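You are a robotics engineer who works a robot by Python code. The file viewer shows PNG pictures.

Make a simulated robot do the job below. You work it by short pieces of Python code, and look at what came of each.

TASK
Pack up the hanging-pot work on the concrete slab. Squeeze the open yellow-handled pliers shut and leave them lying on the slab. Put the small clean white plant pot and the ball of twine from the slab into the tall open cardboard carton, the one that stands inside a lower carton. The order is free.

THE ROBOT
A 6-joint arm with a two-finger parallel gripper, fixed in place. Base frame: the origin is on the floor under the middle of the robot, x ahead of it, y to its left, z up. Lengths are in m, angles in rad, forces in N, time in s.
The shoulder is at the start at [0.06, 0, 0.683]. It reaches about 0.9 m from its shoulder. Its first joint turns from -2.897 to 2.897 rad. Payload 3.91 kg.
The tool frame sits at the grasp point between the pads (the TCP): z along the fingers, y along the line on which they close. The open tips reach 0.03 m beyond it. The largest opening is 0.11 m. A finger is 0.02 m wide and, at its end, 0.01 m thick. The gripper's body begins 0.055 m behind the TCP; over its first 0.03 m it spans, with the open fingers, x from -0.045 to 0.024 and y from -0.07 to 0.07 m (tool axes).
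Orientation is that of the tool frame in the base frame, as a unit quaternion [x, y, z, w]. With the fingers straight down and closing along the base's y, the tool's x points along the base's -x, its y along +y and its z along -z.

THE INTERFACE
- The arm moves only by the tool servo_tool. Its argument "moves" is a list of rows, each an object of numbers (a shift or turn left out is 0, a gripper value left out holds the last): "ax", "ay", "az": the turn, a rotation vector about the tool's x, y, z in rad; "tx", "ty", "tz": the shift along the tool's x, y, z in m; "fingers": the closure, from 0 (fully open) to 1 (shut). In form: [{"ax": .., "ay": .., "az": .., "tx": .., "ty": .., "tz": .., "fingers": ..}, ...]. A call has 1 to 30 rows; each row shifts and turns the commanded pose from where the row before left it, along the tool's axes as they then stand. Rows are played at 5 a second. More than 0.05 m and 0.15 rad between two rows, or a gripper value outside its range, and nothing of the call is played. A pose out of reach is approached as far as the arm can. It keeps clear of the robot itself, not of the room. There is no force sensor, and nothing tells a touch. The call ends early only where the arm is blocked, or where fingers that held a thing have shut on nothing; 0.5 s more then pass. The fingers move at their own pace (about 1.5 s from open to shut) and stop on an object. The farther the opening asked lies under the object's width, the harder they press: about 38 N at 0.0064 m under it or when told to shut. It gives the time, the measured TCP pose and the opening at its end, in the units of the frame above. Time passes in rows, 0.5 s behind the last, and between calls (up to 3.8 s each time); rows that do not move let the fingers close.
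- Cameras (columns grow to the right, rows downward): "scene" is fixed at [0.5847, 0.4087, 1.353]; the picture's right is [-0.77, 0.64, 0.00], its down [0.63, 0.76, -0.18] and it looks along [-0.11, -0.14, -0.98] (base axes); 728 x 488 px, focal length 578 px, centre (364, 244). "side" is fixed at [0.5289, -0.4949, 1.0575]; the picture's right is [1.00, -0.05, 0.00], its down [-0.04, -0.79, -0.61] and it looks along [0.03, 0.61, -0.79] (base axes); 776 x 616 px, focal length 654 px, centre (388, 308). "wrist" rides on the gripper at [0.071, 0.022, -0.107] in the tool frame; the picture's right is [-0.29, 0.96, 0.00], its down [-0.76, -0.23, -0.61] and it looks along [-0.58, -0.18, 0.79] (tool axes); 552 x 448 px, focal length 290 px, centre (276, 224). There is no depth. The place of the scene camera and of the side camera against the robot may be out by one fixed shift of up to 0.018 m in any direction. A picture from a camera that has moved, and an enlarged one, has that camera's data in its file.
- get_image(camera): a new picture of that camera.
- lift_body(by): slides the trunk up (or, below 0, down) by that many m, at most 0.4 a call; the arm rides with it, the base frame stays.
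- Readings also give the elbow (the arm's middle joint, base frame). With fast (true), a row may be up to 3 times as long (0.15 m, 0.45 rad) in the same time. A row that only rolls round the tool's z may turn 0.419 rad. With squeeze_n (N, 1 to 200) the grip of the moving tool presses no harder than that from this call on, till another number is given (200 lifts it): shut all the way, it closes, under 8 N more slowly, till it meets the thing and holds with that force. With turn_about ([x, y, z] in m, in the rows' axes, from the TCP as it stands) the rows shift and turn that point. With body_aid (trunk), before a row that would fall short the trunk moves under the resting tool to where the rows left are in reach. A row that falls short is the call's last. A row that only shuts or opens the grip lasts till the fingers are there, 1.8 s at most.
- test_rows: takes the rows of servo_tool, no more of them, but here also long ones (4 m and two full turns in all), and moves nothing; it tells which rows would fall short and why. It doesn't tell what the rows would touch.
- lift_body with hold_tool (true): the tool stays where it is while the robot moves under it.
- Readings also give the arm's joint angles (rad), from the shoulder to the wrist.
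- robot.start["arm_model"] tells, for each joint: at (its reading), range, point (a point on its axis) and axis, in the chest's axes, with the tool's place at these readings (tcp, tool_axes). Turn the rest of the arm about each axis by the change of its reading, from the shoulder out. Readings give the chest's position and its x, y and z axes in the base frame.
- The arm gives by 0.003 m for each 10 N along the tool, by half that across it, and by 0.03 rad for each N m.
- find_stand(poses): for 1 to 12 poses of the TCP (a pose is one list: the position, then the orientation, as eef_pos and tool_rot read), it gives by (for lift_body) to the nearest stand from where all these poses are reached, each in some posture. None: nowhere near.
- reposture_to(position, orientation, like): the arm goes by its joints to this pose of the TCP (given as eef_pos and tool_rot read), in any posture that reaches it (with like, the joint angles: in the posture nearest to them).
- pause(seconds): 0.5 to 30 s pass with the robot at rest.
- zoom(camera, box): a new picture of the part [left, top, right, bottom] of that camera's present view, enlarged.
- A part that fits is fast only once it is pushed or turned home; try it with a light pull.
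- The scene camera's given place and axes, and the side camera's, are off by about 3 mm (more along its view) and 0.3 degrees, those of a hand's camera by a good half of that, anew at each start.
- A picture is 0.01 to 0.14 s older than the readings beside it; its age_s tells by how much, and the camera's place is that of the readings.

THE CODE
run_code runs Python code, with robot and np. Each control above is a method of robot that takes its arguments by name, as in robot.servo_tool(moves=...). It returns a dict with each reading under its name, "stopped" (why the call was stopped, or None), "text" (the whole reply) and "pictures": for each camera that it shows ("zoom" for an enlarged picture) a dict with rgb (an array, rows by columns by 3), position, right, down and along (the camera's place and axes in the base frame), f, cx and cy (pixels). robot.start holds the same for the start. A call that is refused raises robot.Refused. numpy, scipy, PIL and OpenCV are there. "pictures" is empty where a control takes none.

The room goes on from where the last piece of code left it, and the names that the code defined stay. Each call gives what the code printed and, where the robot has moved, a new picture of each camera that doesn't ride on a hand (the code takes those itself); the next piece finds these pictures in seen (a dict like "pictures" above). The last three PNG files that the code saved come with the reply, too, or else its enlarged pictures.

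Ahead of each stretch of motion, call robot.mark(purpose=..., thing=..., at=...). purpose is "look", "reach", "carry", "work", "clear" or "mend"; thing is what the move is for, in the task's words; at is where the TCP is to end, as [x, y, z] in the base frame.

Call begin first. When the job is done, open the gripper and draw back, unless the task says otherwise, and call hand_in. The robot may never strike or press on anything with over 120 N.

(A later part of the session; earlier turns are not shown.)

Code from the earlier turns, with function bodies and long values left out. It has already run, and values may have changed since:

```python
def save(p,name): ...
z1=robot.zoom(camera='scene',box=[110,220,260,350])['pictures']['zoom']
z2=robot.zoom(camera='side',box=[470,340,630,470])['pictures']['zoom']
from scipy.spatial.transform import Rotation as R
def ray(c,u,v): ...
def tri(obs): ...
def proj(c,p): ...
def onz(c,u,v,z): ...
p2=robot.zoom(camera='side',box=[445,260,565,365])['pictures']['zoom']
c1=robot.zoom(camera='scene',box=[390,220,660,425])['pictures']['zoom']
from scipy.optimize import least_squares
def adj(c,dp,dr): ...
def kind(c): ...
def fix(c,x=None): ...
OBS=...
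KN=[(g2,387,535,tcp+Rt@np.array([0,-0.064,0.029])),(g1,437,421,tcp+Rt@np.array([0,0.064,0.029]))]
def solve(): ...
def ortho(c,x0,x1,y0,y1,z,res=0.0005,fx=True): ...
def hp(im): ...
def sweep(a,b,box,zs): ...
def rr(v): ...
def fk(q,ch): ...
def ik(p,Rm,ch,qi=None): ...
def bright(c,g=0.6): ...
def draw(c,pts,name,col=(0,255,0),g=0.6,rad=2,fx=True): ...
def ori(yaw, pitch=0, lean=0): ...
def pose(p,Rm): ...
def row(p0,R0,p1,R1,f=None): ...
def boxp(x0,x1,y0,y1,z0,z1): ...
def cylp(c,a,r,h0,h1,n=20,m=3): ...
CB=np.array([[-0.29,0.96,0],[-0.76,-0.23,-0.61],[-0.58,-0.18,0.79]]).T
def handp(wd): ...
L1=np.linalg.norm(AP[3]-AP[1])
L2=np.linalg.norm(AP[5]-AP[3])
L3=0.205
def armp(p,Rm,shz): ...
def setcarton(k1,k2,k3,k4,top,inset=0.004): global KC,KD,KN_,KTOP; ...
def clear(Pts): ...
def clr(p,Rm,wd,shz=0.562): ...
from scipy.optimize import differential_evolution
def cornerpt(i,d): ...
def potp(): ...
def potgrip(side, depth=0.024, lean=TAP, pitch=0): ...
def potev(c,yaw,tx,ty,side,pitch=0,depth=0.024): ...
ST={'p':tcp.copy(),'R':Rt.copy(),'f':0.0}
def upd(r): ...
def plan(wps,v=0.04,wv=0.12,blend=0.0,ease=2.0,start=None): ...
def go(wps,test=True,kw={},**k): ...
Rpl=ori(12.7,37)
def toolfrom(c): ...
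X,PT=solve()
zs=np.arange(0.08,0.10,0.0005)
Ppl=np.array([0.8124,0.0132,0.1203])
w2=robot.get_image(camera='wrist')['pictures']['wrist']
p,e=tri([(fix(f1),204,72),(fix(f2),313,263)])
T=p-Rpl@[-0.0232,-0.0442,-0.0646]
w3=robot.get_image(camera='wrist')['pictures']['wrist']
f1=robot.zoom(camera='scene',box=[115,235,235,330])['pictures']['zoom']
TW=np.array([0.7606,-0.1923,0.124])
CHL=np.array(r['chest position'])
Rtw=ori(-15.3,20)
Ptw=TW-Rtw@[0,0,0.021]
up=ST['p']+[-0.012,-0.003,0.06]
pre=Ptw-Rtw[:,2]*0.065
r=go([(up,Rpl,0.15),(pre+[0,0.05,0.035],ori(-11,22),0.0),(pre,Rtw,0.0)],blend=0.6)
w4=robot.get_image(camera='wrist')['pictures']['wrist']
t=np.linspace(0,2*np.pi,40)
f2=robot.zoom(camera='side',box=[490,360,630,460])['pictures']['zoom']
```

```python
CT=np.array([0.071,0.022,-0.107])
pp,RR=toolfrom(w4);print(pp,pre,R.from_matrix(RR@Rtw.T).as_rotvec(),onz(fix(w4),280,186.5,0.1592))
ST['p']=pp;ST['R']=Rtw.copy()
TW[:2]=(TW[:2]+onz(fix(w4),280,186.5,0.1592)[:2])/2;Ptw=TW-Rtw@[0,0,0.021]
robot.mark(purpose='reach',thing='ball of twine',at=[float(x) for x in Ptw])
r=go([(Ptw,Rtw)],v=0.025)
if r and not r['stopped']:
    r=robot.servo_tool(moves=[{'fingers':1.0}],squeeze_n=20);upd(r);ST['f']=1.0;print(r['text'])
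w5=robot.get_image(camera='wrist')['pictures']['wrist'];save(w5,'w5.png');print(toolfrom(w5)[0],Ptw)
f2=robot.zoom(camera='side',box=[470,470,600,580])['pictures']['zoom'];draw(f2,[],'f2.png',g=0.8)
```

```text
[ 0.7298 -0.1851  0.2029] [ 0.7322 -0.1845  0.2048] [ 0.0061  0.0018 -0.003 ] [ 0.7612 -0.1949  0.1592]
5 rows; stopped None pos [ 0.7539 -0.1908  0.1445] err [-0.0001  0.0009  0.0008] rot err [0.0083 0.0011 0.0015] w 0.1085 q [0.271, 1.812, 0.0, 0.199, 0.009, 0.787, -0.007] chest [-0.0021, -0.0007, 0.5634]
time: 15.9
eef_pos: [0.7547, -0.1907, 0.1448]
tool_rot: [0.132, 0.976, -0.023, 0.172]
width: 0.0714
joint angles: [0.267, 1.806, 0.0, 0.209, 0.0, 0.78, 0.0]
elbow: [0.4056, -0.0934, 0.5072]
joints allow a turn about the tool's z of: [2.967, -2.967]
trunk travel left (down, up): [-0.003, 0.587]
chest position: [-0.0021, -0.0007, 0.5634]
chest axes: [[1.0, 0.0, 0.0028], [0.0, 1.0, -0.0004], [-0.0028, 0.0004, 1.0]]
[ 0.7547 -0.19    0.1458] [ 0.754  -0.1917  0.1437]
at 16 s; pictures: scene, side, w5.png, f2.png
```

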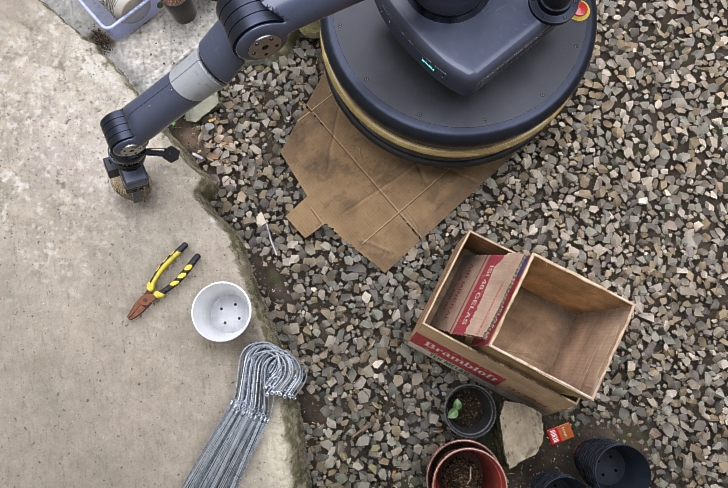

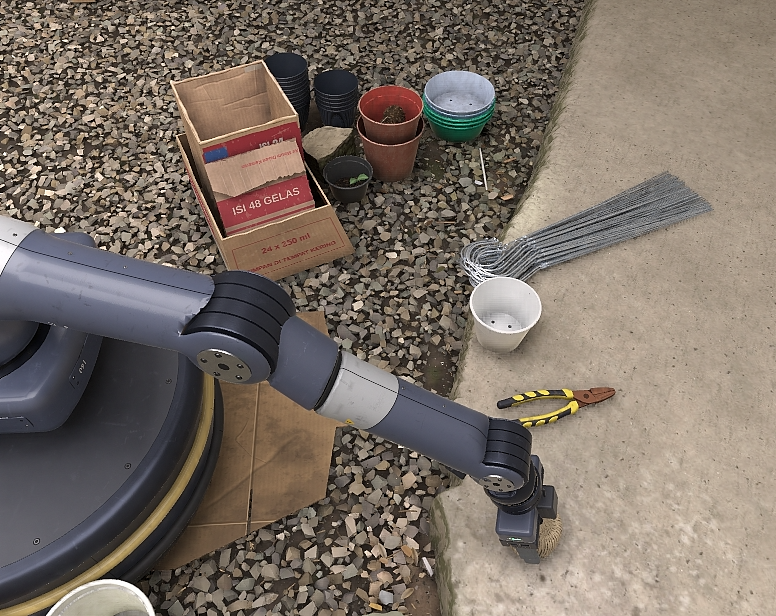

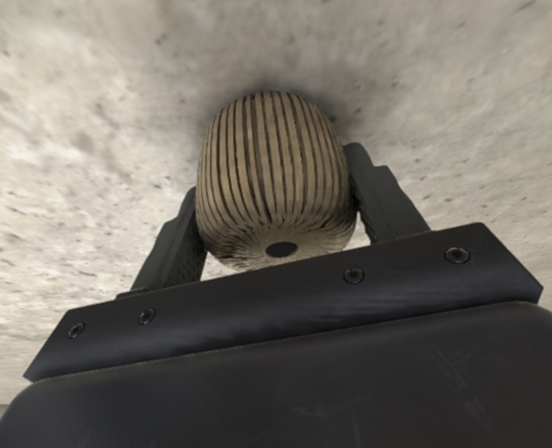

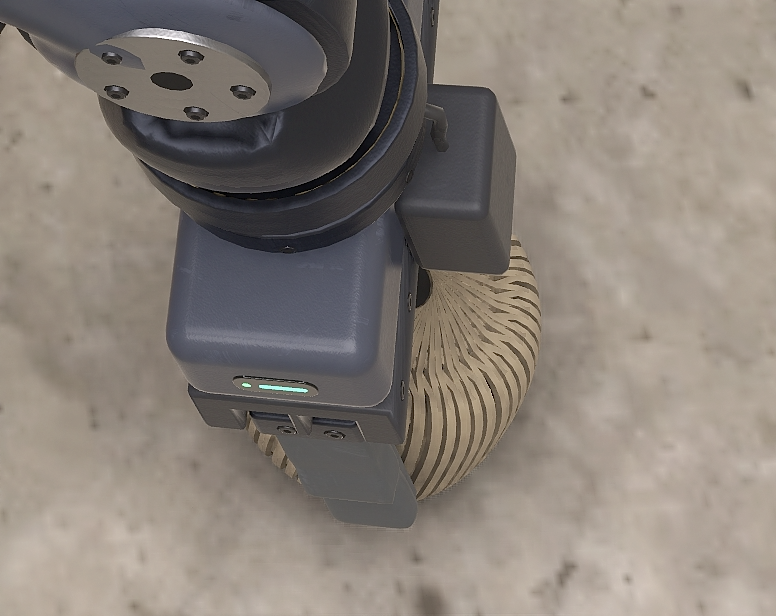

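```python
ST['p']=np.array([0.7547,-0.1905,0.145]);ST['R']=Rtw.copy()
TWt=np.array([0,0,0.022]);TWax=Rtw.T@[0,0,1]
b2=robot.zoom(camera='side',box=[290,330,590,580])['pictures']['zoom'];b1=robot.zoom(camera='scene',box=[60,20,260,215])['pictures']['zoom']
A,D=armp(ST['p'],Rtw,0.562);H=handp(0.0714)@Rtw.T+ST['p']
draw(b2,list(A)+list(H),'b2.png',rad=1);draw(b1,list(A)+list(H),'b1.png',rad=1)
setcarton(PT['k1'],PT['k2'],PT['k3'],PT['k4'],0.297)
for z in(0,0.01,0.02):print(z,onz(fix(c1),485,225,z),cornerpt(3,0))
FL=0.008
for dd in(0.046,0.050,0.054):
  for dz in(0.008,0.015,0.022):
    c=np.append(cornerpt(1,dd),FL+0.0355+dz)
    def ev(v):
        Rm=ori(*v);p=c-Rm@TWt;return clr(p,Rm,0.081)
    def f(v):
        a,b,D=ev(v);return -min(a,b)+5*max(0,D-0.692)
    s=differential_evolution(f,[(-60,30),(-30,30),(-30,30)],seed=0,maxiter=60,popsize=12,polish=False)
    print('twine',dd,dz,c,s.x,np.array(ev(s.x)))
```

```text
0 [0.1676 0.6649 0.    ] [0.1732 0.661 ]
0.01 [0.1708 0.663  0.01  ] [0.1732 0.661 ]
0.02 [0.174  0.6611 0.02  ] [0.1732 0.661 ]
twine 0.046 0.008 [0.3527 0.577  0.0515] [-29.2028  14.5723   7.5259] [-0.0003 -0.0004  0.6874]
twine 0.046 0.015 [0.3527 0.577  0.0585] [-23.2992  16.8851   4.9112] [0.0021 0.0021 0.6891]
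twine 0.046 0.022 [0.3527 0.577  0.0655] [-22.6842  15.0833   2.8193] [0.0021 0.0083 0.692 ]
twine 0.05 0.008 [0.3475 0.5791 0.0515] [-27.1644  13.3697   6.5041] [0.0039 0.0005 0.6881]
twine 0.05 0.015 [0.3475 0.5791 0.0585] [-25.4948  13.954    4.7131] [0.005  0.005  0.6902]
twine 0.05 0.022 [0.3475 0.5791 0.0655] [-22.7203  15.4116   2.9883] [0.0061 0.0078 0.6917]
twine 0.054 0.008 [0.3423 0.5813 0.0515] [-50.382    8.6075  10.2527] [0.0023 0.0013 0.6886]
twine 0.054 0.015 [0.3423 0.5813 0.0585] [-25.7328  12.5529   4.4293] [0.0081 0.006  0.6906]
twine 0.054 0.022 [0.3423 0.5813 0.0655] [-24.172   13.5956   3.0457] [0.0095 0.0097 0.6919]
at 16 s; pictures: b2.png, b1.png
```

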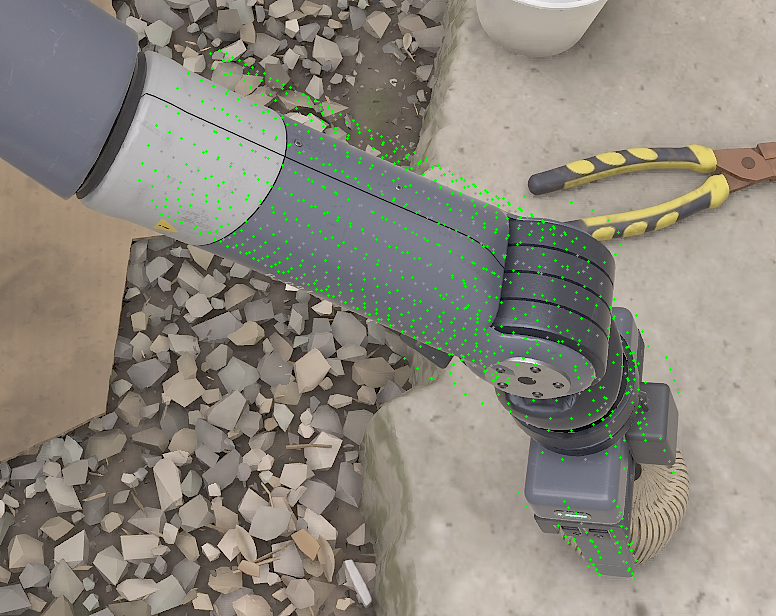

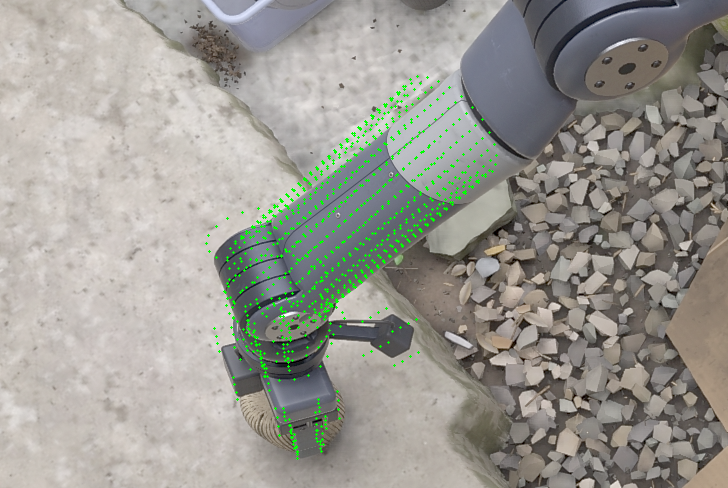

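```python
BODY=np.vstack([boxp(-.0235,.0235,-.055,.055,-.055,-.108),boxp(-.047,-.02,-.021,.021,-.068,-.112),cylp([0,0,0],[0,0,1],0.036,-.11,-.18),
   boxp(-.014,.014,-.014,.014,-.028,0.001)@CB.T+[0.071,0.022,-0.107]])
def armp(p,Rm,shz):
    W=p-Rm[:,2]*L3;S=np.array([0.060,-0.0007,shz]);d=W-S;D=np.linalg.norm(d);e=d/D
    n=np.array([0,0,1.])-e*e[2];n/=np.linalg.norm(n);Dc=min(D,L1+L2-1e-4)
    al=np.arccos((L2**2+Dc**2-L1**2)/(2*L2*Dc))-np.radians(5.1)
    fa=-e*np.cos(al)+n*np.sin(al);wa=np.cross(fa,Rm[:,2])
    ring=cylp([0,0,0],fa,1,0,0,24,1);hs=np.linspace(0,0.2,40)
    F=(W+hs[:,None,None]*fa+(0.032+0.028*hs)[:,None,None]*ring[None]).reshape(-1,3)
    return np.vstack([cylp(W,wa,0.036,-.03,.03),cylp(W,wa,0.025,-.041,.041),F]),D
A,D=armp(ST['p'],Rtw,0.563);H=handp(0.0714)@Rtw.T+ST['p'];print(D)
draw(b2,list(A)+list(H),'b2.png',rad=1);draw(b1,list(A)+list(H),'b1.png',rad=1)
FL=0.01
for ci,rg in((1,(-60,40)),(3,(-60,200)),(2,(-60,200)),(0,(-60,200))):
 for dd in(0.050,0.055):
  for dz in(0.008,0.015,0.022):
    c=np.append(cornerpt(ci,dd),FL+0.0355+dz)
    def ev(v):
        Rm=ori(*v);p=c-Rm@TWt;return clr(p,Rm,0.081)
    def f(v):
        a,b,D=ev(v);return -min(a,b)+5*max(0,D-0.692)
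    s=differential_evolution(f,[rg,(-30,30),(-30,30)],seed=0,maxiter=60,popsize=12,polish=False)
    print('twine',ci,dd,dz,c,s.x,np.array(ev(s.x)))
```

```text
0.6880041173347092
twine 1 0.05 0.008 [0.3475 0.5791 0.0535] [-44.0132  11.0949  10.5317] [-0.0007 -0.0016  0.6869]
twine 1 0.05 0.015 [0.3475 0.5791 0.0605] [-27.4165  13.7476   6.6919] [0.0044 0.003  0.685 ]
twine 1 0.05 0.022 [0.3475 0.5791 0.0675] [-22.7453  15.2023   3.2565] [0.0062 0.0067 0.6907]
twine 1 0.055 0.008 [0.341  0.5818 0.0535] [-45.9676   9.1865   9.7976] [ 0.0039 -0.0006  0.6876]
twine 1 0.055 0.015 [0.341  0.5818 0.0605] [-21.0055  12.6492   4.8813] [0.0059 0.0043 0.6854]
twine 1 0.055 0.022 [0.341  0.5818 0.0675] [-25.9737  12.3597   4.003 ] [0.0098 0.0098 0.6894]
twine 3 0.05 0.008 [0.2386 0.6347 0.0535] [175.8255  13.4132 -13.178 ] [ 0.0007 -0.0041  0.6882]
twine 3 0.05 0.015 [0.2386 0.6347 0.0605] [164.6356  15.7307  -9.8678] [0.0042 0.0004 0.6869]
twine 3 0.05 0.022 [0.2386 0.6347 0.0675] [161.0075  16.4158  -6.863 ] [0.0053 0.0053 0.6909]
twine 3 0.055 0.008 [0.2452 0.632  0.0535] [197.7171   5.49   -16.6964] [ 0.0037 -0.0029  0.6846]
twine 3 0.055 0.015 [0.2452 0.632  0.0605] [172.2626  12.6407 -10.9672] [0.0064 0.0017 0.6876]
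twine 3 0.055 0.022 [0.2452 0.632  0.0675] [167.0869  13.5345  -9.4763] [0.008  0.0075 0.6858]
twine 2 0.05 0.008 [0.3116 0.666  0.0535] [164.6127  -0.0394 -23.644 ] [ 0.0051 -0.0089  0.6908]
twine 2 0.05 0.015 [0.3116 0.666  0.0605] [117.2002  17.2823 -15.1882] [-0.0016 -0.0037  0.6899]
twine 2 0.05 0.022 [0.3116 0.666  0.0675] [148.0675   6.7589 -21.1379] [0.0028 0.0014 0.6889]
twine 2 0.055 0.008 [0.3089 0.6594 0.0535] [129.9547  12.2446 -17.3733] [ 0.     -0.0066  0.6909]
twine 2 0.055 0.015 [0.3089 0.6594 0.0605] [69.0602 20.3552  1.8412] [ 0.0006 -0.0015  0.6899]
twine 2 0.055 0.022 [0.3089 0.6594 0.0675] [82.2893 18.5756 -2.3932] [0.0054 0.0041 0.692 ]
twine 0 0.05 0.008 [0.275  0.5484 0.0535] [-21.9894   0.2728  -8.1261] [0.0023 0.0022 0.6835]
twine 0 0.05 0.015 [0.275  0.5484 0.0605] [-21.4568   0.1394 -10.7099] [0.0053 0.0053 0.6906]
twine 0 0.05 0.022 [0.275  0.5484 0.0675] [-22.3205  -0.0368 -11.8031] [0.0065 0.0097 0.692 ]
twine 0 0.055 0.008 [0.2777 0.555  0.0535] [-23.3336   0.378   -5.3555] [0.004  0.003  0.6795]
twine 0 0.055 0.015 [0.2777 0.555  0.0605] [-21.5521   0.153   -8.0344] [0.0075 0.0075 0.6868]
twine 0 0.055 0.022 [0.2777 0.555  0.0675] [179.8996  -1.4348  10.5651] [0.0041 0.0041 0.6896]
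at 16 s; pictures: b2.png, b1.png
```

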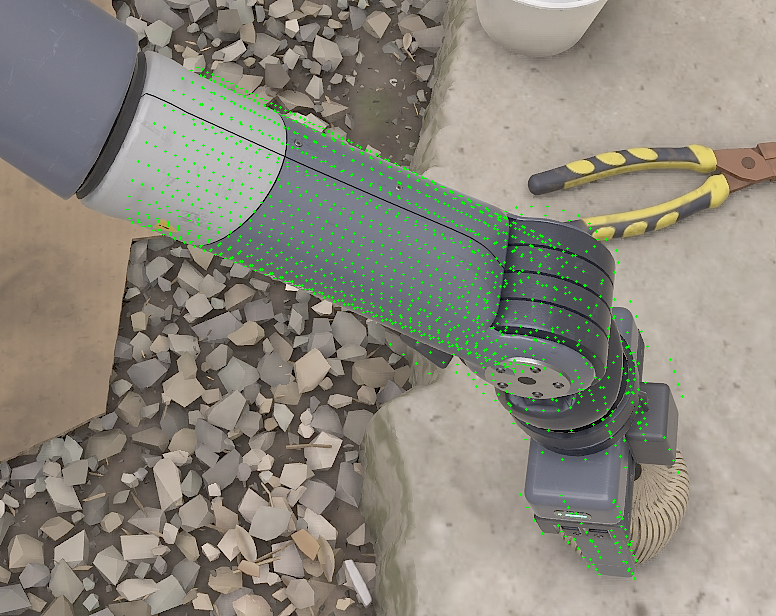

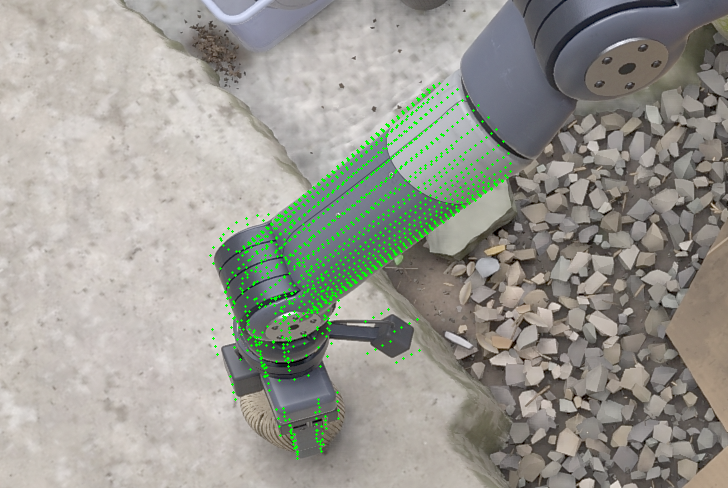

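```python
Rc=ori(-24,14,4);Cc=np.append(cornerpt(1,0.052),0.066);Pc=Cc-Rc@TWt
over=np.append(cornerpt(1,0.052),0)+np.append(KN_[0]*0.03+KN_[1]*0.004,0.36)-Rc@TWt
wps=[(ST['p']+[-0.02,0.006,0.09],Rtw),(np.array([0.50,0.33,0.40]),ori(-20,16,2)),(over,Rc)]
rows,poses=plan(wps,v=0.045,blend=0.8)
q=ST['r']['joint angles']
for p,Rm,f in poses:
    q,e=ik(p,Rm,CHL,q);print(p,q,round(e,4))
robot.mark(purpose='carry',thing='ball of twine',at=[float(x) for x in Pc])
r=go(wps,v=0.045,blend=0.8)
w6=robot.get_image(camera='wrist')['pictures']['wrist'];print(toolfrom(w6)[0],over)
K=[PT[k] for k in('k1','k2','k3','k4')]
def cartonpts(fl=0.01):
    L=[]
    for i in range(4):
        a=cornerpt(i,0);b=cornerpt((i+1)%4,0)
        for s in np.linspace(0,1,12):L+=[np.append(a+(b-a)*s,fl),K[i]+(K[(i+1)%4]-K[i])*s]
    return L
draw(w6,cartonpts(),'w6.png',g=0.8,rad=1)
```

```text
[ 0.7523 -0.1897  0.1556] [ 0.2653  1.7407  0.      0.313  -0.0008  0.7388  0.0019] 0.0
[ 0.7449 -0.1864  0.1868] [ 0.2634  1.6184  0.      0.4836 -0.0018  0.6907  0.0047] 0.0
[ 0.7335 -0.1749  0.2221] [ 0.2505  1.4877  0.      0.659  -0.0089  0.6473  0.024 ] 0.0
[ 0.7186 -0.1481  0.2443] [ 0.2138  1.3844  0.      0.8176 -0.0307  0.5959  0.0808] 0.0
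[ 0.7015 -0.1116  0.2582] [ 0.1593  1.3018  0.      0.9587 -0.0664  0.5443  0.1693] 0.0
[ 0.684  -0.0734  0.2706] [ 0.0974  1.2311  0.      1.0772 -0.11    0.5056  0.2735] 0.0
[ 0.6665 -0.035   0.2829] [ 0.0308  1.1683  0.      1.1755 -0.1577  0.4814  0.3866] 0.0
[0.649  0.0033 0.2952] [-0.0404  1.1119  0.      1.2564 -0.2058  0.4707  0.5047] 0.0
[0.6315 0.0417 0.3075] [-0.1156  1.0613  0.      1.3211 -0.2502  0.4727  0.623 ] 0.0
[0.614  0.0801 0.3198] [-0.1945  1.0162  0.      1.3702 -0.2872  0.4868  0.7372] 0.0
[0.5965 0.1184 0.3321] [-0.2763  0.9767  0.      1.4041 -0.3146  0.5119  0.8442] 0.0
[0.579  0.1568 0.3444] [-0.3599  0.9431  0.      1.4228 -0.3317  0.5472  0.9422] 0.0
[0.5615 0.1951 0.3568] [-0.4443  0.9158  0.      1.4263 -0.3396  0.5916  1.0311] 0.0
[0.544  0.2335 0.3691] [-0.5282  0.8956  0.      1.4146 -0.3398  0.6439  1.1113] 0.0
[0.5265 0.2719 0.3812] [-0.6105  0.883   0.      1.388  -0.3346  0.7028  1.1839] 0.0
[0.5082 0.31   0.3917] [-0.6909  0.8802  0.      1.3493 -0.3274  0.7632  1.2529] 0.0
[0.4878 0.3477 0.3967] [-0.7703  0.8912  0.      1.3059 -0.3225  0.8141  1.326 ] 0.0
[0.465  0.3849 0.3961] [-0.8488  0.9153  0.      1.258  -0.3193  0.8557  1.4026] 0.0
[0.4416 0.422  0.3938] [-0.9245  0.9487  0.      1.1979 -0.3143  0.8991  1.4751] 0.0
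[0.4181 0.459  0.3913] [-0.9962  0.9899  0.      1.1218 -0.3066  0.9489  1.5402] 0.0
[0.3946 0.496  0.3888] [-1.0634  1.0395  0.      1.028  -0.2969  1.0062  1.5981] 0.0
[0.3711 0.533  0.3863] [-1.1261  1.0987  0.      0.9138 -0.286   1.0724  1.6487] 0.0
[0.3475 0.57   0.3838] [-1.1842  1.1701  0.      0.7739 -0.2746  1.1504  1.692 ] 0.0
[0.3299 0.5978 0.3819] [-1.2248  1.2347  0.      0.6456 -0.2659  1.2199  1.7193] 0.0
[0.324  0.607  0.3813] [-1.2378  1.2592  0.      0.5967 -0.2631  1.246   1.7272] 0.0
25 rows; stopped None pos [0.325  0.6059 0.3854] err [ 0.001  -0.0011  0.0041] rot err [0.0014 0.0024 0.0002] w 0.0714 q [-1.229, 1.248, 0.0, 0.613, -0.255, 1.237, 1.717] chest [-0.0011, 0.0015, 0.5642]
[0.3256 0.6063 0.3849] [0.324  0.607  0.3813]
at 22 s; pictures: scene, side, w6.png
```

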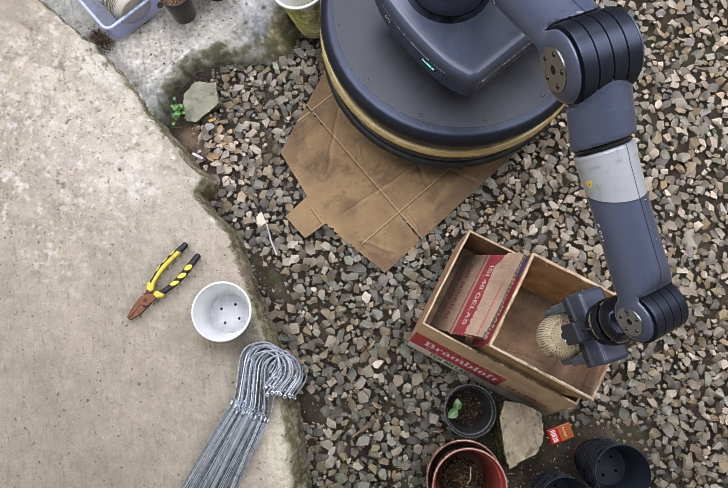

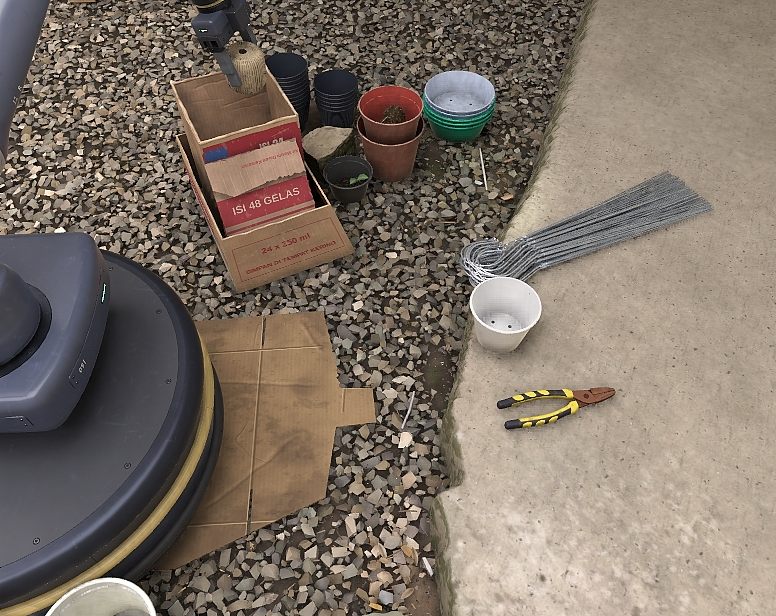

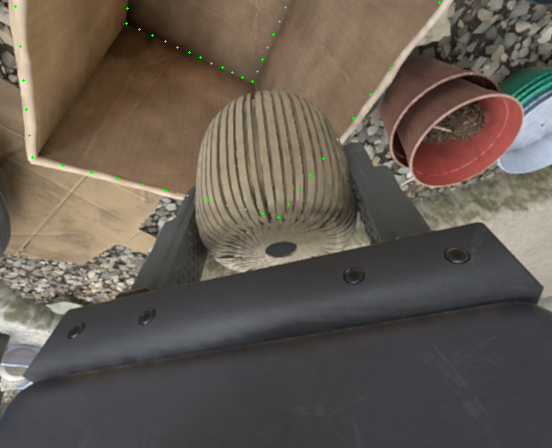

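```python
w6z=robot.zoom(camera='wrist',box=[0,0,300,210])['pictures']['zoom'];draw(w6z,[],'w6z.png',g=0.7)
pp,RR=toolfrom(w6);cur=(pp+ST['p'])/2
e2=robot.zoom(camera='side',box=[160,0,310,160])['pictures']['zoom'];e1=robot.zoom(camera='scene',box=[480,245,690,410])['pictures']['zoom']
mk=[cur+RR@np.array(v) for v in[(-0.0232,-0.0442,-0.0646),(-0.0232,0.0442,-0.0646),(-0.0232,-0.0242,-0.0646),(0.01,-0.0457,0.03),(-0.01,-0.0457,0.03),TWt+TWax*0.0353]]
draw(e2,mk+cartonpts(),'e2.png',g=0.7,rad=1);draw(e1,mk+cartonpts(),'e1.png',g=0.7,rad=1)
```

```text
at 22 s; pictures: w6z.png, e2.png, e1.png
```

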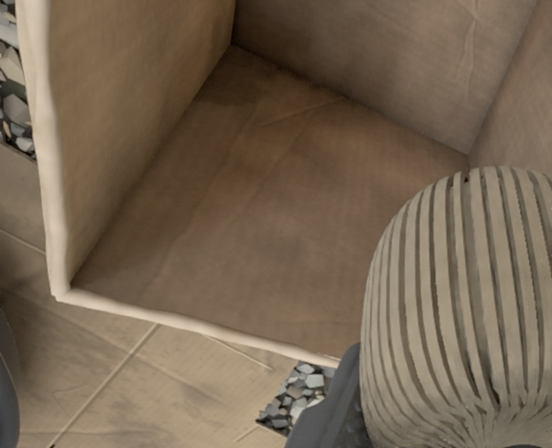

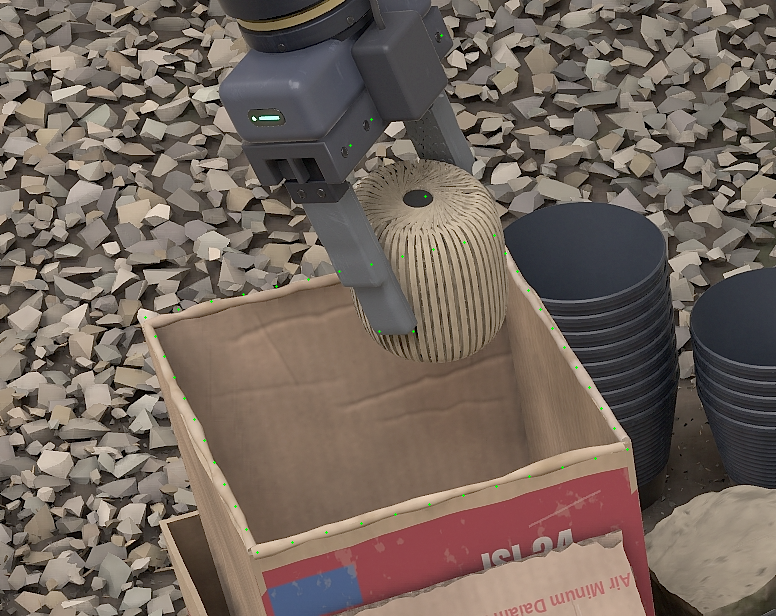

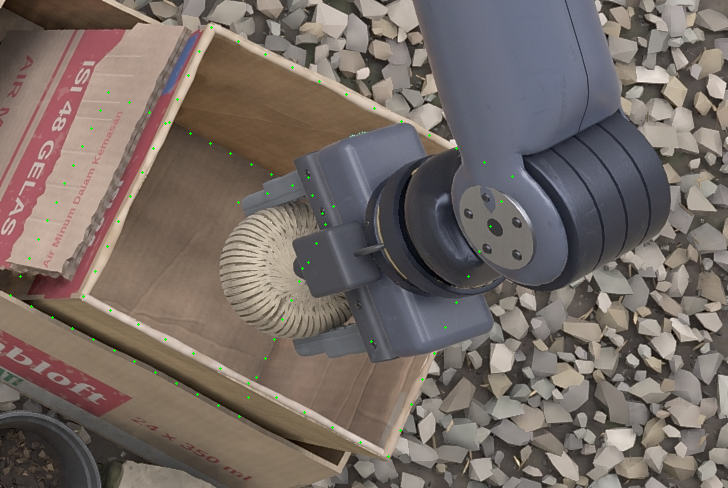

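```python
sa=cur+RR@np.array((-0.0232,-0.0442,-0.0646));sb=cur+RR@np.array((-0.0232,0.0442,-0.0646))
KN+=[(e2,346,151,sa),(e2,437,37,sb),(e1,308,174,sa),(e1,372,343,sb)]
OBS['k1'].append((w6z,60,292))
X,PT=solve()
o,d=ray(fix(w6z),232,43);o1,da=ray(fix(c1),355,160);_,db=ray(fix(c1),485,225);n=np.cross(da,db)
F1=o+d*((o1-o)@n)/(d@n);print('floor corner1',F1)
o,d=ray(fix(w6z),535,5)
setcarton(PT['k1'],PT['k2'],PT['k3'],PT['k4'],0.297)
for z in(0,0.005,0.01,0.015,0.02):
    L=[onz(fix(w6z),232,43,z),onz(fix(w6z),468,155,z),onz(fix(w6z),535,5,z),onz(fix(c1),485,225,z),onz(fix(c1),421,366,z),onz(fix(c1),355,160,z)]
    print(z,[np.round(np.sort(p[:2]@KN_.T-KD)[:2],4) for p in L])
print('rim inner corner',onz(fix(w6z),72,286,0.294)[:2]@KN_.T-KD)
```

```text
cost 22.992674070565005 161
[[ 0.0114 -0.001  -0.0023]
 [ 0.0025 -0.0003 -0.0016]
 [ 0.0042  0.0001 -0.0022]
 [-0.0014  0.0002  0.0014]
 [-0.0008  0.0017  0.0023]
 [ 0.0001 -0.0004 -0.0005]
 [ 0.0055  0.0019 -0.001 ]]
pivot [0.8865 0.0299 0.1014] [0.0013 0.001  0.0013]
h1 [ 0.7691 -0.0529  0.0959] [0.0011 0.001  0.0014]
h2 [0.7453 0.0552 0.0967] [0.0012 0.0011 0.0017]
j1 [0.9381 0.0269 0.0998] [0.0014 0.001  0.0012]
j2 [0.9318 0.0558 0.1001] [0.0013 0.001  0.0012]
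sp1 [0.776  0.0568 0.102 ] [0.0012 0.0011 0.0017]
sp3 [0.8207 0.0552 0.1023] [0.0012 0.001  0.0013]
A [0.7797 0.1507 0.101 ] [0.0014 0.0011 0.0029]
C [0.7625 0.1911 0.101 ] [0.0012 0.001  0.0017]
D [0.7913 0.1794 0.101 ] [0.0012 0.001  0.0017]
wh2 [0.8187 0.1983 0.1704] [0.0011 0.001  0.0016]
wh1 [0.7713 0.1156 0.1702] [0.0013 0.0011 0.0026]
tw [ 0.7603 -0.1922  0.1593] [0.0012 0.0012 0.0016]
k1 [0.2472 0.4779 0.2955] [0.0009 0.001  0.0011]
k2 [0.4186 0.5503 0.2931] [0.0009 0.0011 0.0016]
k3 [0.3417 0.737  0.2958] [0.0011 0.0015 0.002 ]
k4 [0.1693 0.6631 0.3011] [0.0013 0.0014 0.0019]
l1 [0.2707 0.3657 0.1598] [0.0012 0.0012 0.0018]
l2 [0.4717 0.4486 0.1615] [0.001  0.0012 0.0018]
gr [ 0.5128  0.4694 -0.0062] [0.0013 0.0014 0.0024]
sp2 [0.7981 0.0577 0.1021] [0.0012 0.001  0.0014]
wspot [0.7929 0.039  0.0895] [0.0013 0.001  0.0015]
floor corner1 [0.2492 0.4851 0.0152]
0 [array([-0.0035, -0.0015]), array([-0.0075, -0.0056]), array([-0.0067,  0.0814]), array([-0.0065, -0.004 ]), array([-0.0055,  0.032 ]), array([-0.0031,  0.0602])]
0.005 [array([-0.0018, -0.0008]), array([-0.0062, -0.0039]), array([-0.0054,  0.0809]), array([-0.005 , -0.0029]), array([-0.004 ,  0.0315]), array([-0.002 ,  0.0592])]
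0.01 [array([-0.0001,  0.    ]), array([-0.0049, -0.0021]), array([-0.0041,  0.0803]), array([-0.0035, -0.0018]), array([-0.0025,  0.0309]), array([-0.0009,  0.0582])]
0.015 [array([0.0006, 0.0018]), array([-0.0036, -0.0003]), array([-0.0029,  0.0798]), array([-0.002 , -0.0007]), array([-0.001 ,  0.0304]), array([0.0002, 0.0572])]
0.02 [array([0.0013, 0.0035]), array([-0.0023,  0.0015]), array([-0.0016,  0.0792]), array([-0.0005,  0.0004]), array([0.0005, 0.0298]), array([0.0013, 0.0562])]
rim inner corner [-0.0011  0.1789  0.194  -0.0008]
at 22 s; pictures: none, as the robot has not moved
```

```python
FL=0.013
setcarton(PT['k1'],PT['k2'],PT['k3'],PT['k4'],0.297,inset=0.0035)
for dd in(0.050,0.053):
  for dz in(0.008,0.012,0.016,0.02):
    c=np.append(cornerpt(1,dd),FL+0.0355+dz)
    def ev(v):
        Rm=ori(*v);p=c-Rm@TWt;return clr(p,Rm,0.081,0.564)
    def f(v):
        a,b,D=ev(v);return -min(a,b)+5*max(0,D-0.694)
    s=differential_evolution(f,[(-60,20),(0,30),(-20,20)],seed=0,maxiter=80,popsize=12,polish=False)
    print('twine',dd,dz,c,s.x,np.array(ev(s.x)))
ST['p']=cur;ST['R']=Rc.copy()
Rc2=ori(-24.5,13.3,3.8);Cc=np.append(cornerpt(1,0.053),FL+0.0355+0.016);Pc=Cc-Rc2@TWt
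mid=Pc+np.append(KN_[0]*0.022+KN_[1]*0.004,0.12)
rows,poses=plan([(mid,Rc2),(Pc,Rc2)],v=0.028,blend=0.8,ease=2.5)
for p,Rm,f in poses:print(p,np.array(clr(p,Rm,0.081,0.564)))
print(robot.test_rows(moves=rows)['text'],ik(Pc,Rc2,np.array(ST['r']['chest position']),ST['r']['joint angles']))
```

```text
twine 0.05 0.008 [0.3489 0.5789 0.0565] [-34.2906  12.6893   9.3121] [0.0019 0.     0.6843]
twine 0.05 0.012 [0.3489 0.5789 0.0605] [-29.9964  13.5476   7.4974] [0.0034 0.0028 0.6856]
twine 0.05 0.016 [0.3489 0.5789 0.0645] [-24.4662  14.4293   4.3336] [0.0055 0.0055 0.6904]
twine 0.05 0.02 [0.3489 0.5789 0.0685] [-22.6765  14.5454   2.563 ] [0.0062 0.0079 0.6935]
twine 0.053 0.008 [0.345  0.5805 0.0565] [-31.039   12.1245   8.1523] [0.006  0.0007 0.6848]
twine 0.053 0.012 [0.345  0.5805 0.0605] [-27.8446  12.7894   6.7065] [0.007  0.0035 0.6858]
twine 0.053 0.016 [0.345  0.5805 0.0645] [-27.0106  13.0639   5.8211] [0.0075 0.0068 0.6867]
twine 0.053 0.02 [0.345  0.5805 0.0685] [-23.625   13.5199   2.5864] [0.0088 0.0088 0.6938]
[0.3254 0.6059 0.3799] [0.0607 0.2459 0.6502]
[0.3256 0.6054 0.3644] [0.0458 0.2309 0.6497]
[0.3259 0.6045 0.3384] [0.022  0.206  0.6497]
[0.3262 0.6036 0.3124] [0.0125 0.1811 0.6507]
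[0.3265 0.6028 0.2864] [0.0125 0.1566 0.6527]
[0.3269 0.6019 0.2605] [0.0126 0.1325 0.6558]
[0.3273 0.6009 0.2345] [0.0126 0.1093 0.6598]
[0.3282 0.5992 0.2087] [0.0112 0.0878 0.6642]
[0.3301 0.5963 0.183 ] [0.0088 0.068  0.6687]
[0.3325 0.5925 0.1574] [0.0109 0.0505 0.6735]
[0.3351 0.5885 0.1318] [0.0101 0.0377 0.6792]
[0.3377 0.5845 0.1063] [0.0092 0.0235 0.6858]
[0.3393 0.5821 0.091 ] [0.0086 0.0107 0.6902]
[0.3398 0.5813 0.0859] [0.0079 0.0059 0.6918]
every row is in reach (array([-1.1975,  1.8881,  0.    ,  0.2052, -0.2784,  1.0108,  1.7611]), np.float64(1.253219432672337e-08))
at 22 s; pictures: scene, side
```

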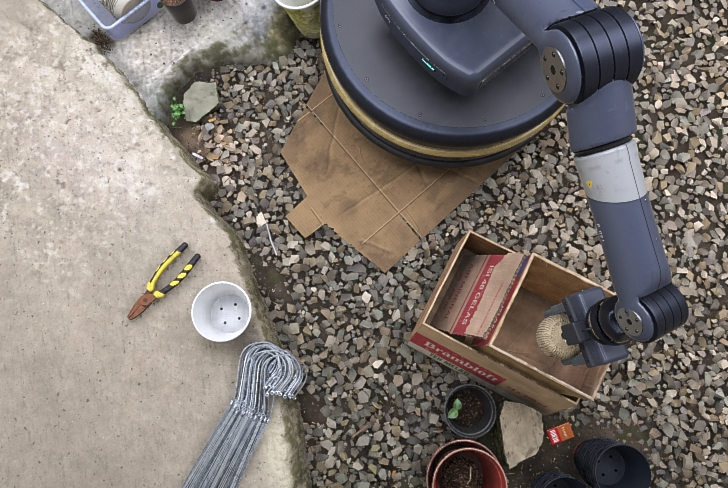

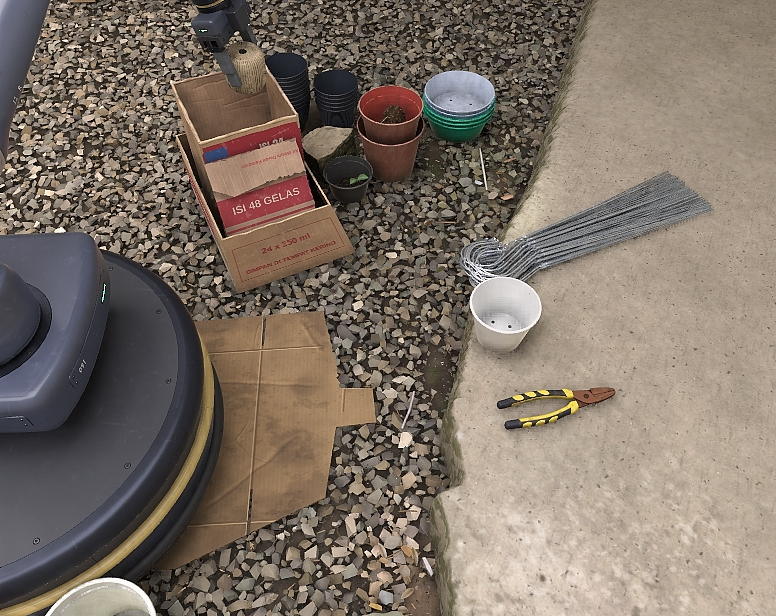

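```python
Rc2=ori(-24.5,14.5,4.3);Cc=np.append(cornerpt(1,np.array([0.050,0.049])),FL+0.0355+0.016);Pc=Cc-Rc2@TWt
mid=Pc+np.append(KN_[0]*0.020+KN_[1]*0.002,0.13)
stop=Pc+(mid-Pc)*0.15
rows,poses=plan([(mid,Rc2),(stop,Rc2)],v=0.028,blend=0.8,ease=2.5)
print([round(min(clr(p,Rm,0.072,0.564)[:2]),4) for p,Rm,f in poses])
robot.mark(purpose='carry',thing='ball of twine',at=[float(x) for x in Pc])
r=go([(mid,Rc2),(stop,Rc2)],v=0.028,blend=0.8,ease=2.5)
w7=robot.get_image(camera='wrist')['pictures']['wrist'];pp,RR=toolfrom(w7);print(pp,stop,R.from_matrix(RR@Rc2.T).as_rotvec())
draw(w7,cartonpts(FL),'w7.png',g=0.7,rad=1)
e2=robot.zoom(camera='side',box=[130,20,330,200])['pictures']['zoom'];e1=robot.zoom(camera='scene',box=[460,220,690,410])['pictures']['zoom']
draw(e2,[],'e2.png',g=0.7,rad=1);draw(e1,[],'e1.png',g=0.7,rad=1)
```

```text
[np.float64(0.0613), np.float64(0.046), np.float64(0.022), np.float64(0.0131), np.float64(0.0122), np.float64(0.0113), np.float64(0.0104), np.float64(0.0098), np.float64(0.0092), np.float64(0.0088), np.float64(0.0084), np.float64(0.0081), np.float64(0.008)]
13 rows; stopped None pos [0.3411 0.5825 0.1016] err [-0.0016 -0.0002 -0.0036] rot err [ 0.0028  0.008  -0.0022] w 0.0714 q [-1.199, 1.836, 0.0, 0.269, -0.295, 0.995, 1.775] chest [-0.0011, 0.0015, 0.5642]
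[0.3407 0.5844 0.1018] [0.3427 0.5827 0.1052] [ 0.0015  0.0064 -0.0031]
at 26 s; pictures: scene, side, w7.png, e2.png, e1.png
```

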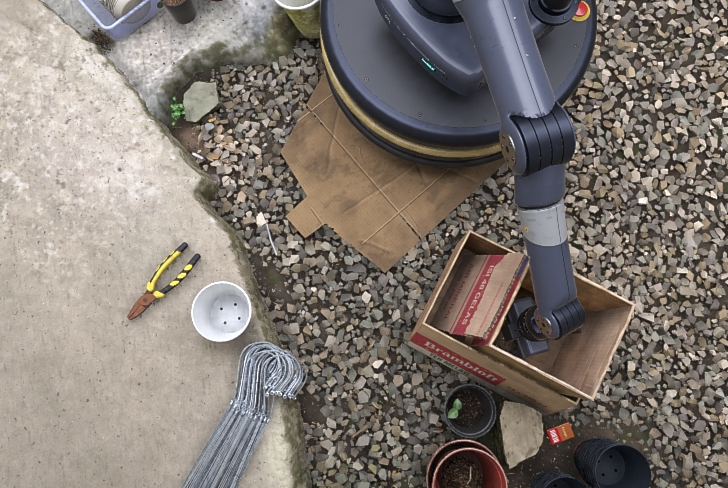

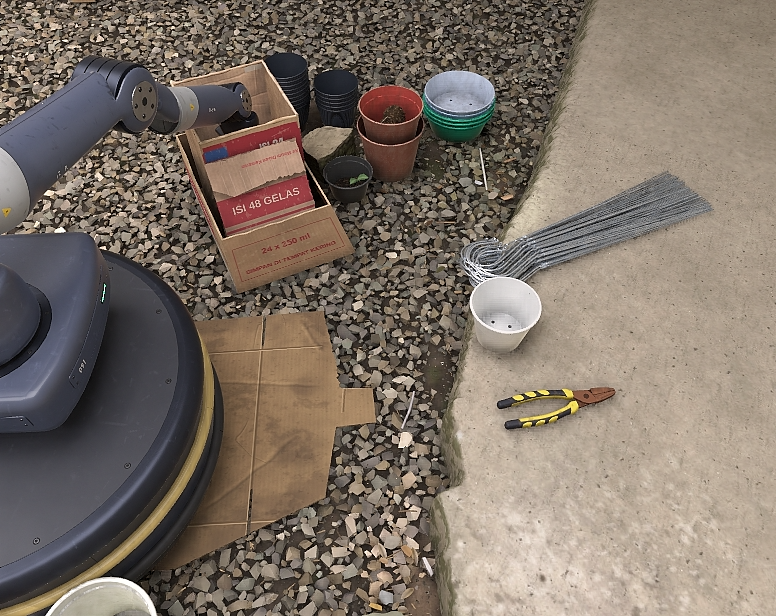

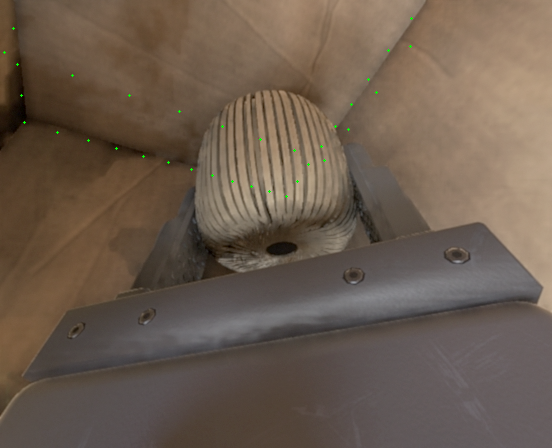

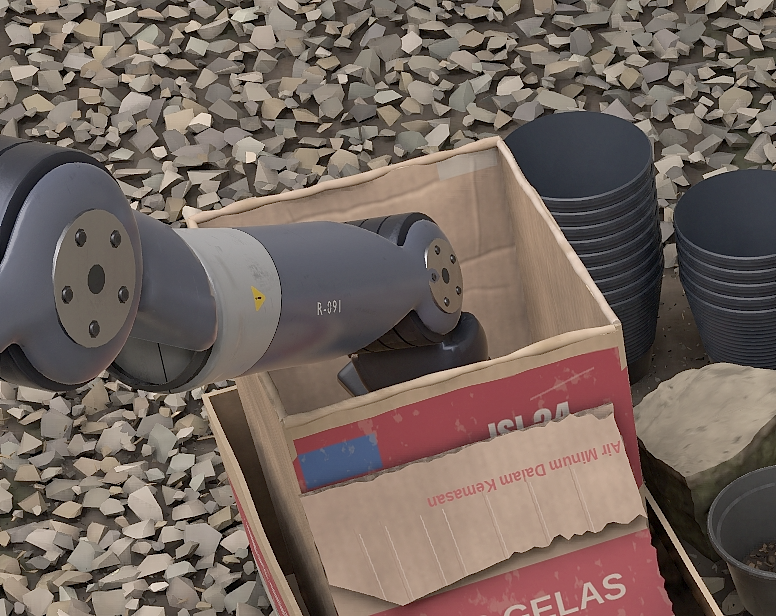

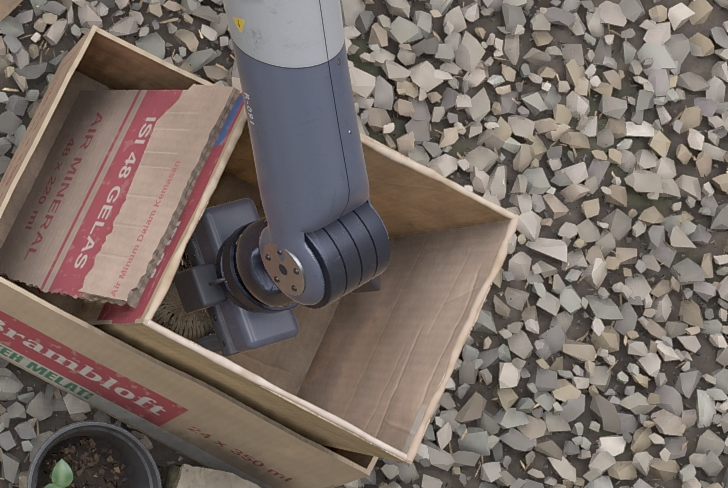

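```python
ST['p']=(pp+ST['p'])/2;RRc=ST['R'].copy();ST['R']=Rc2.copy()
Pc2=Pc-np.append(KN_[1]*0.001,0.001)
print(np.array(clr(Pc2,RRc,0.079,0.564)))
r=go([(Pc2,Rc2)],v=0.012)
if r and not r['stopped']:
    robot.mark(purpose='clear',thing='ball of twine',at=[float(x) for x in over])
    r=robot.servo_tool(moves=[{'fingers':1-0.080/0.11}]);upd(r);ST['f']=1-0.080/0.11;print(r['text'])
w8=robot.get_image(camera='wrist')['pictures']['wrist'];draw(w8,[],'w8.png',g=0.8)
e1=robot.zoom(camera='scene',box=[460,260,620,400])['pictures']['zoom'];draw(e1,[],'e1.png',g=0.7,rad=1)
```

```text
[0.0043 0.0034 0.6923]
4 rows; stopped None pos [0.3461 0.5795 0.0861] err [ 0.001  -0.001   0.0014] rot err [ 0.0028  0.008  -0.0022] w 0.0714 q [-1.189, 1.894, 0.0, 0.192, -0.29, 1.011, 1.759] chest [-0.0011, 0.0015, 0.5642]
time: 27.4
eef_pos: [0.346, 0.5795, 0.0864]
tool_rot: [0.207, 0.97, 0.009, 0.128]
width: 0.0795
joint angles: [-1.19, 1.894, 0.0, 0.192, -0.291, 1.012, 1.761]
elbow: [0.1918, 0.3255, 0.4775]
joints allow a turn about the tool's z of: [1.222, -4.712]
trunk travel left (down, up): [-0.003, 0.587]
chest position: [-0.0011, 0.0014, 0.5643]
chest axes: [[1.0, 0.0, 0.0036], [0.0, 1.0, -0.002], [-0.0036, 0.002, 1.0]]
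at 28 s; pictures: scene, side, w8.png, e1.png
```

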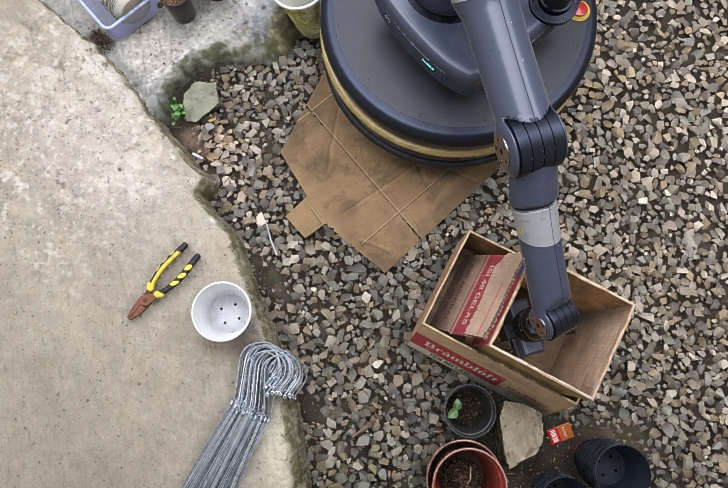

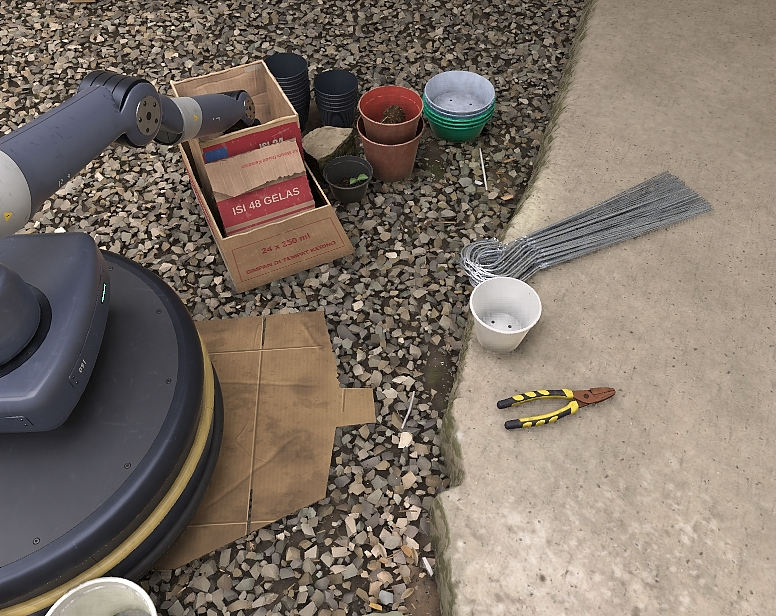

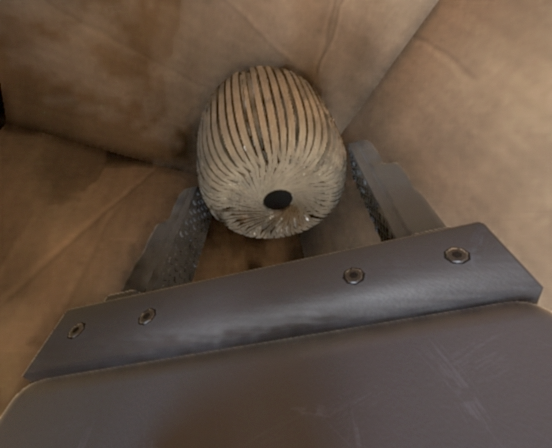

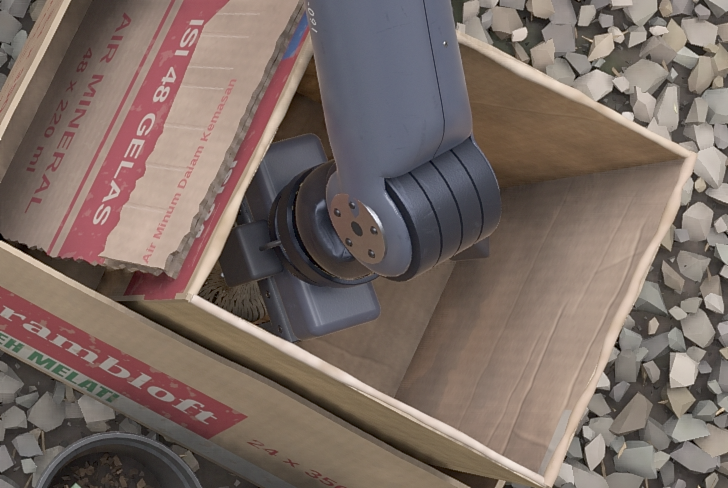

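```python
for z in(0.080,0.084,0.088):
    p=onz(fix(w8),278,200,z);print(p,p[:2]@KN_.T-KD)
TWc=onz(fix(w8),278,200,0.084)
s=least_squares(rr,[0.77,0.17,0.19,0.06]);print('rim',s.x);POT=s.x.copy()
# outer profile of the pot from the side silhouette
cc=fix(p2)
for uv in[(205,335),(212,400),(220,455),(232,480),(535,403),(500,455),(470,500),(450,520)]:
    o,d=ray(cc,*uv);t=((POT[:2]-o[:2])@d[:2])/(d[:2]@d[:2]);p=o+t*d;print(uv,round(np.linalg.norm(p[:2]-POT[:2]),4),round(p[2]-0.089,4))
print(np.linalg.norm(onz(cc,360,546,0.09)[:2]-POT[:2]))
def potev(c,yaw,tx,ty,side,pitch=0,depth=0.021,wd=0.022):
    Rp=R.from_euler('z',yaw,degrees=True).as_matrix()@R.from_rotvec(np.radians([tx,ty,0])).as_matrix()
    pp=potp()@Rp.T;o=np.array([c[0],c[1],FL-pp[:,2].min()])
    g,Rg=potgrip(side,depth,pitch=pitch);p=o+Rp@g;Rm=Rp@Rg
    a,b,D=clr(p,Rm,wd,0.564);return a,b,clear(pp+o),D,p,Rm
for dd in(0.066,0.070):
  for tm in(0,2,3,4,5,6):
   for yr in((20,110),(-60,20)):
    c=cornerpt(3,dd)
    def f(v):
        a,b,cc,D,_,_=potev(c,v[0],-tm,0,1,v[1]);return -min(a,b)+5*max(0,D-0.693)
    s=differential_evolution(f,[yr,(-12,12)],seed=0,maxiter=30,popsize=12,polish=False)
    print('pot',dd,tm,c,round(np.linalg.norm(c-TWc[:2]),4),s.x,np.array(potev(c,s.x[0],-tm,0,1,s.x[1])[:4]))
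```

```text
[0.346  0.5839 0.08  ] [0.0557 0.0508 0.1389 0.1287]
[0.3425 0.586  0.084 ] [0.059  0.0533 0.1356 0.1263]
[0.339  0.5881 0.088 ] [0.0623 0.0557 0.1323 0.1239]
rim [0.7712 0.1709 0.1799 0.0604]
(205, 335) 0.0493 0.0398
(212, 400) 0.0438 0.0074
(220, 455) 0.0383 -0.021
(232, 480) 0.0332 -0.0335
(535, 403) 0.05 0.0435
(500, 455) 0.0444 0.0133
(470, 500) 0.0395 -0.0138
(450, 520) 0.0352 -0.0273
0.039902179500776624
pot 0.066 0 [0.2601 0.6264] 0.0918 [60.76   -0.0537] [0.0079 0.005  0.0058 0.693 ]
pot 0.066 0 [0.2601 0.6264] 0.0918 [ 19.927  -11.0416] [-0.0123 -0.0123  0.0059  0.6625]
pot 0.066 2 [0.2601 0.6264] 0.0918 [63.1707  0.6866] [0.014  0.015  0.0034 0.6928]
pot 0.066 2 [0.2601 0.6264] 0.0918 [ 19.9962 -12.    ] [-0.0094 -0.0039  0.0028  0.67  ]
pot 0.066 3 [0.2601 0.6264] 0.0918 [65.7789  1.5402] [0.0139 0.0185 0.0024 0.6928]
pot 0.066 3 [0.2601 0.6264] 0.0918 [ 19.9952 -11.9981] [-0.0092  0.0012  0.0013  0.6726]
pot 0.066 4 [0.2601 0.6264] 0.0918 [69.11    2.9505] [0.014  0.0228 0.0015 0.6915]
pot 0.066 4 [0.2601 0.6264] 0.0918 [ 19.9823 -11.9999] [-0.009   0.0052 -0.0002  0.6752]
pot 0.066 5 [0.2601 0.6264] 0.0918 [71.6984  3.5474] [0.0144 0.0262 0.     0.6916]
pot 0.066 5 [0.2601 0.6264] 0.0918 [ 19.9951 -11.9997] [-0.0087  0.0106 -0.0017  0.678 ]
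pot 0.066 6 [0.2601 0.6264] 0.0918 [74.0149  3.6506] [ 0.0149  0.0292 -0.0013  0.6927]
pot 0.066 6 [0.2601 0.6264] 0.0918 [ 19.9949 -11.9993] [-0.0085  0.0162 -0.0032  0.6808]
pot 0.07 0 [0.2653 0.6243] 0.0861 [60.5078 -0.0505] [0.0036 0.0011 0.0098 0.693 ]
pot 0.07 0 [0.2653 0.6243] 0.0861 [ 19.9971 -11.6647] [-0.0121 -0.0139  0.0099  0.6647]
pot 0.07 2 [0.2653 0.6243] 0.0861 [62.5444  0.5067] [0.0106 0.0116 0.0074 0.6929]
pot 0.07 2 [0.2653 0.6243] 0.0861 [ 19.9824 -11.362 ] [-0.007  -0.0071  0.0068  0.6687]
pot 0.07 3 [0.2653 0.6243] 0.0861 [62.1152  0.2732] [0.0131 0.0156 0.0062 0.6924]
pot 0.07 3 [0.2653 0.6243] 0.0861 [ 19.9969 -11.9997] [-0.0051 -0.0028  0.0053  0.6729]
pot 0.07 4 [0.2653 0.6243] 0.0861 [63.6246  0.5507] [0.0137 0.019  0.0051 0.6929]
pot 0.07 4 [0.2653 0.6243] 0.0861 [ 19.9823 -11.9999] [-0.005   0.0022  0.0038  0.6755]
pot 0.07 5 [0.2653 0.6243] 0.0861 [66.8864  1.7731] [0.0137 0.0233 0.0044 0.692 ]
pot 0.07 5 [0.2653 0.6243] 0.0861 [ 19.9951 -11.9997] [-0.0047  0.0074  0.0023  0.6782]
pot 0.07 6 [0.2653 0.6243] 0.0861 [70.4094  3.149 ] [0.0141 0.0277 0.0031 0.6905]
pot 0.07 6 [0.2653 0.6243] 0.0861 [ 19.9949 -11.9993] [-0.0045  0.0128  0.0008  0.681 ]
at 28 s; pictures: none, as the robot has not moved
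```

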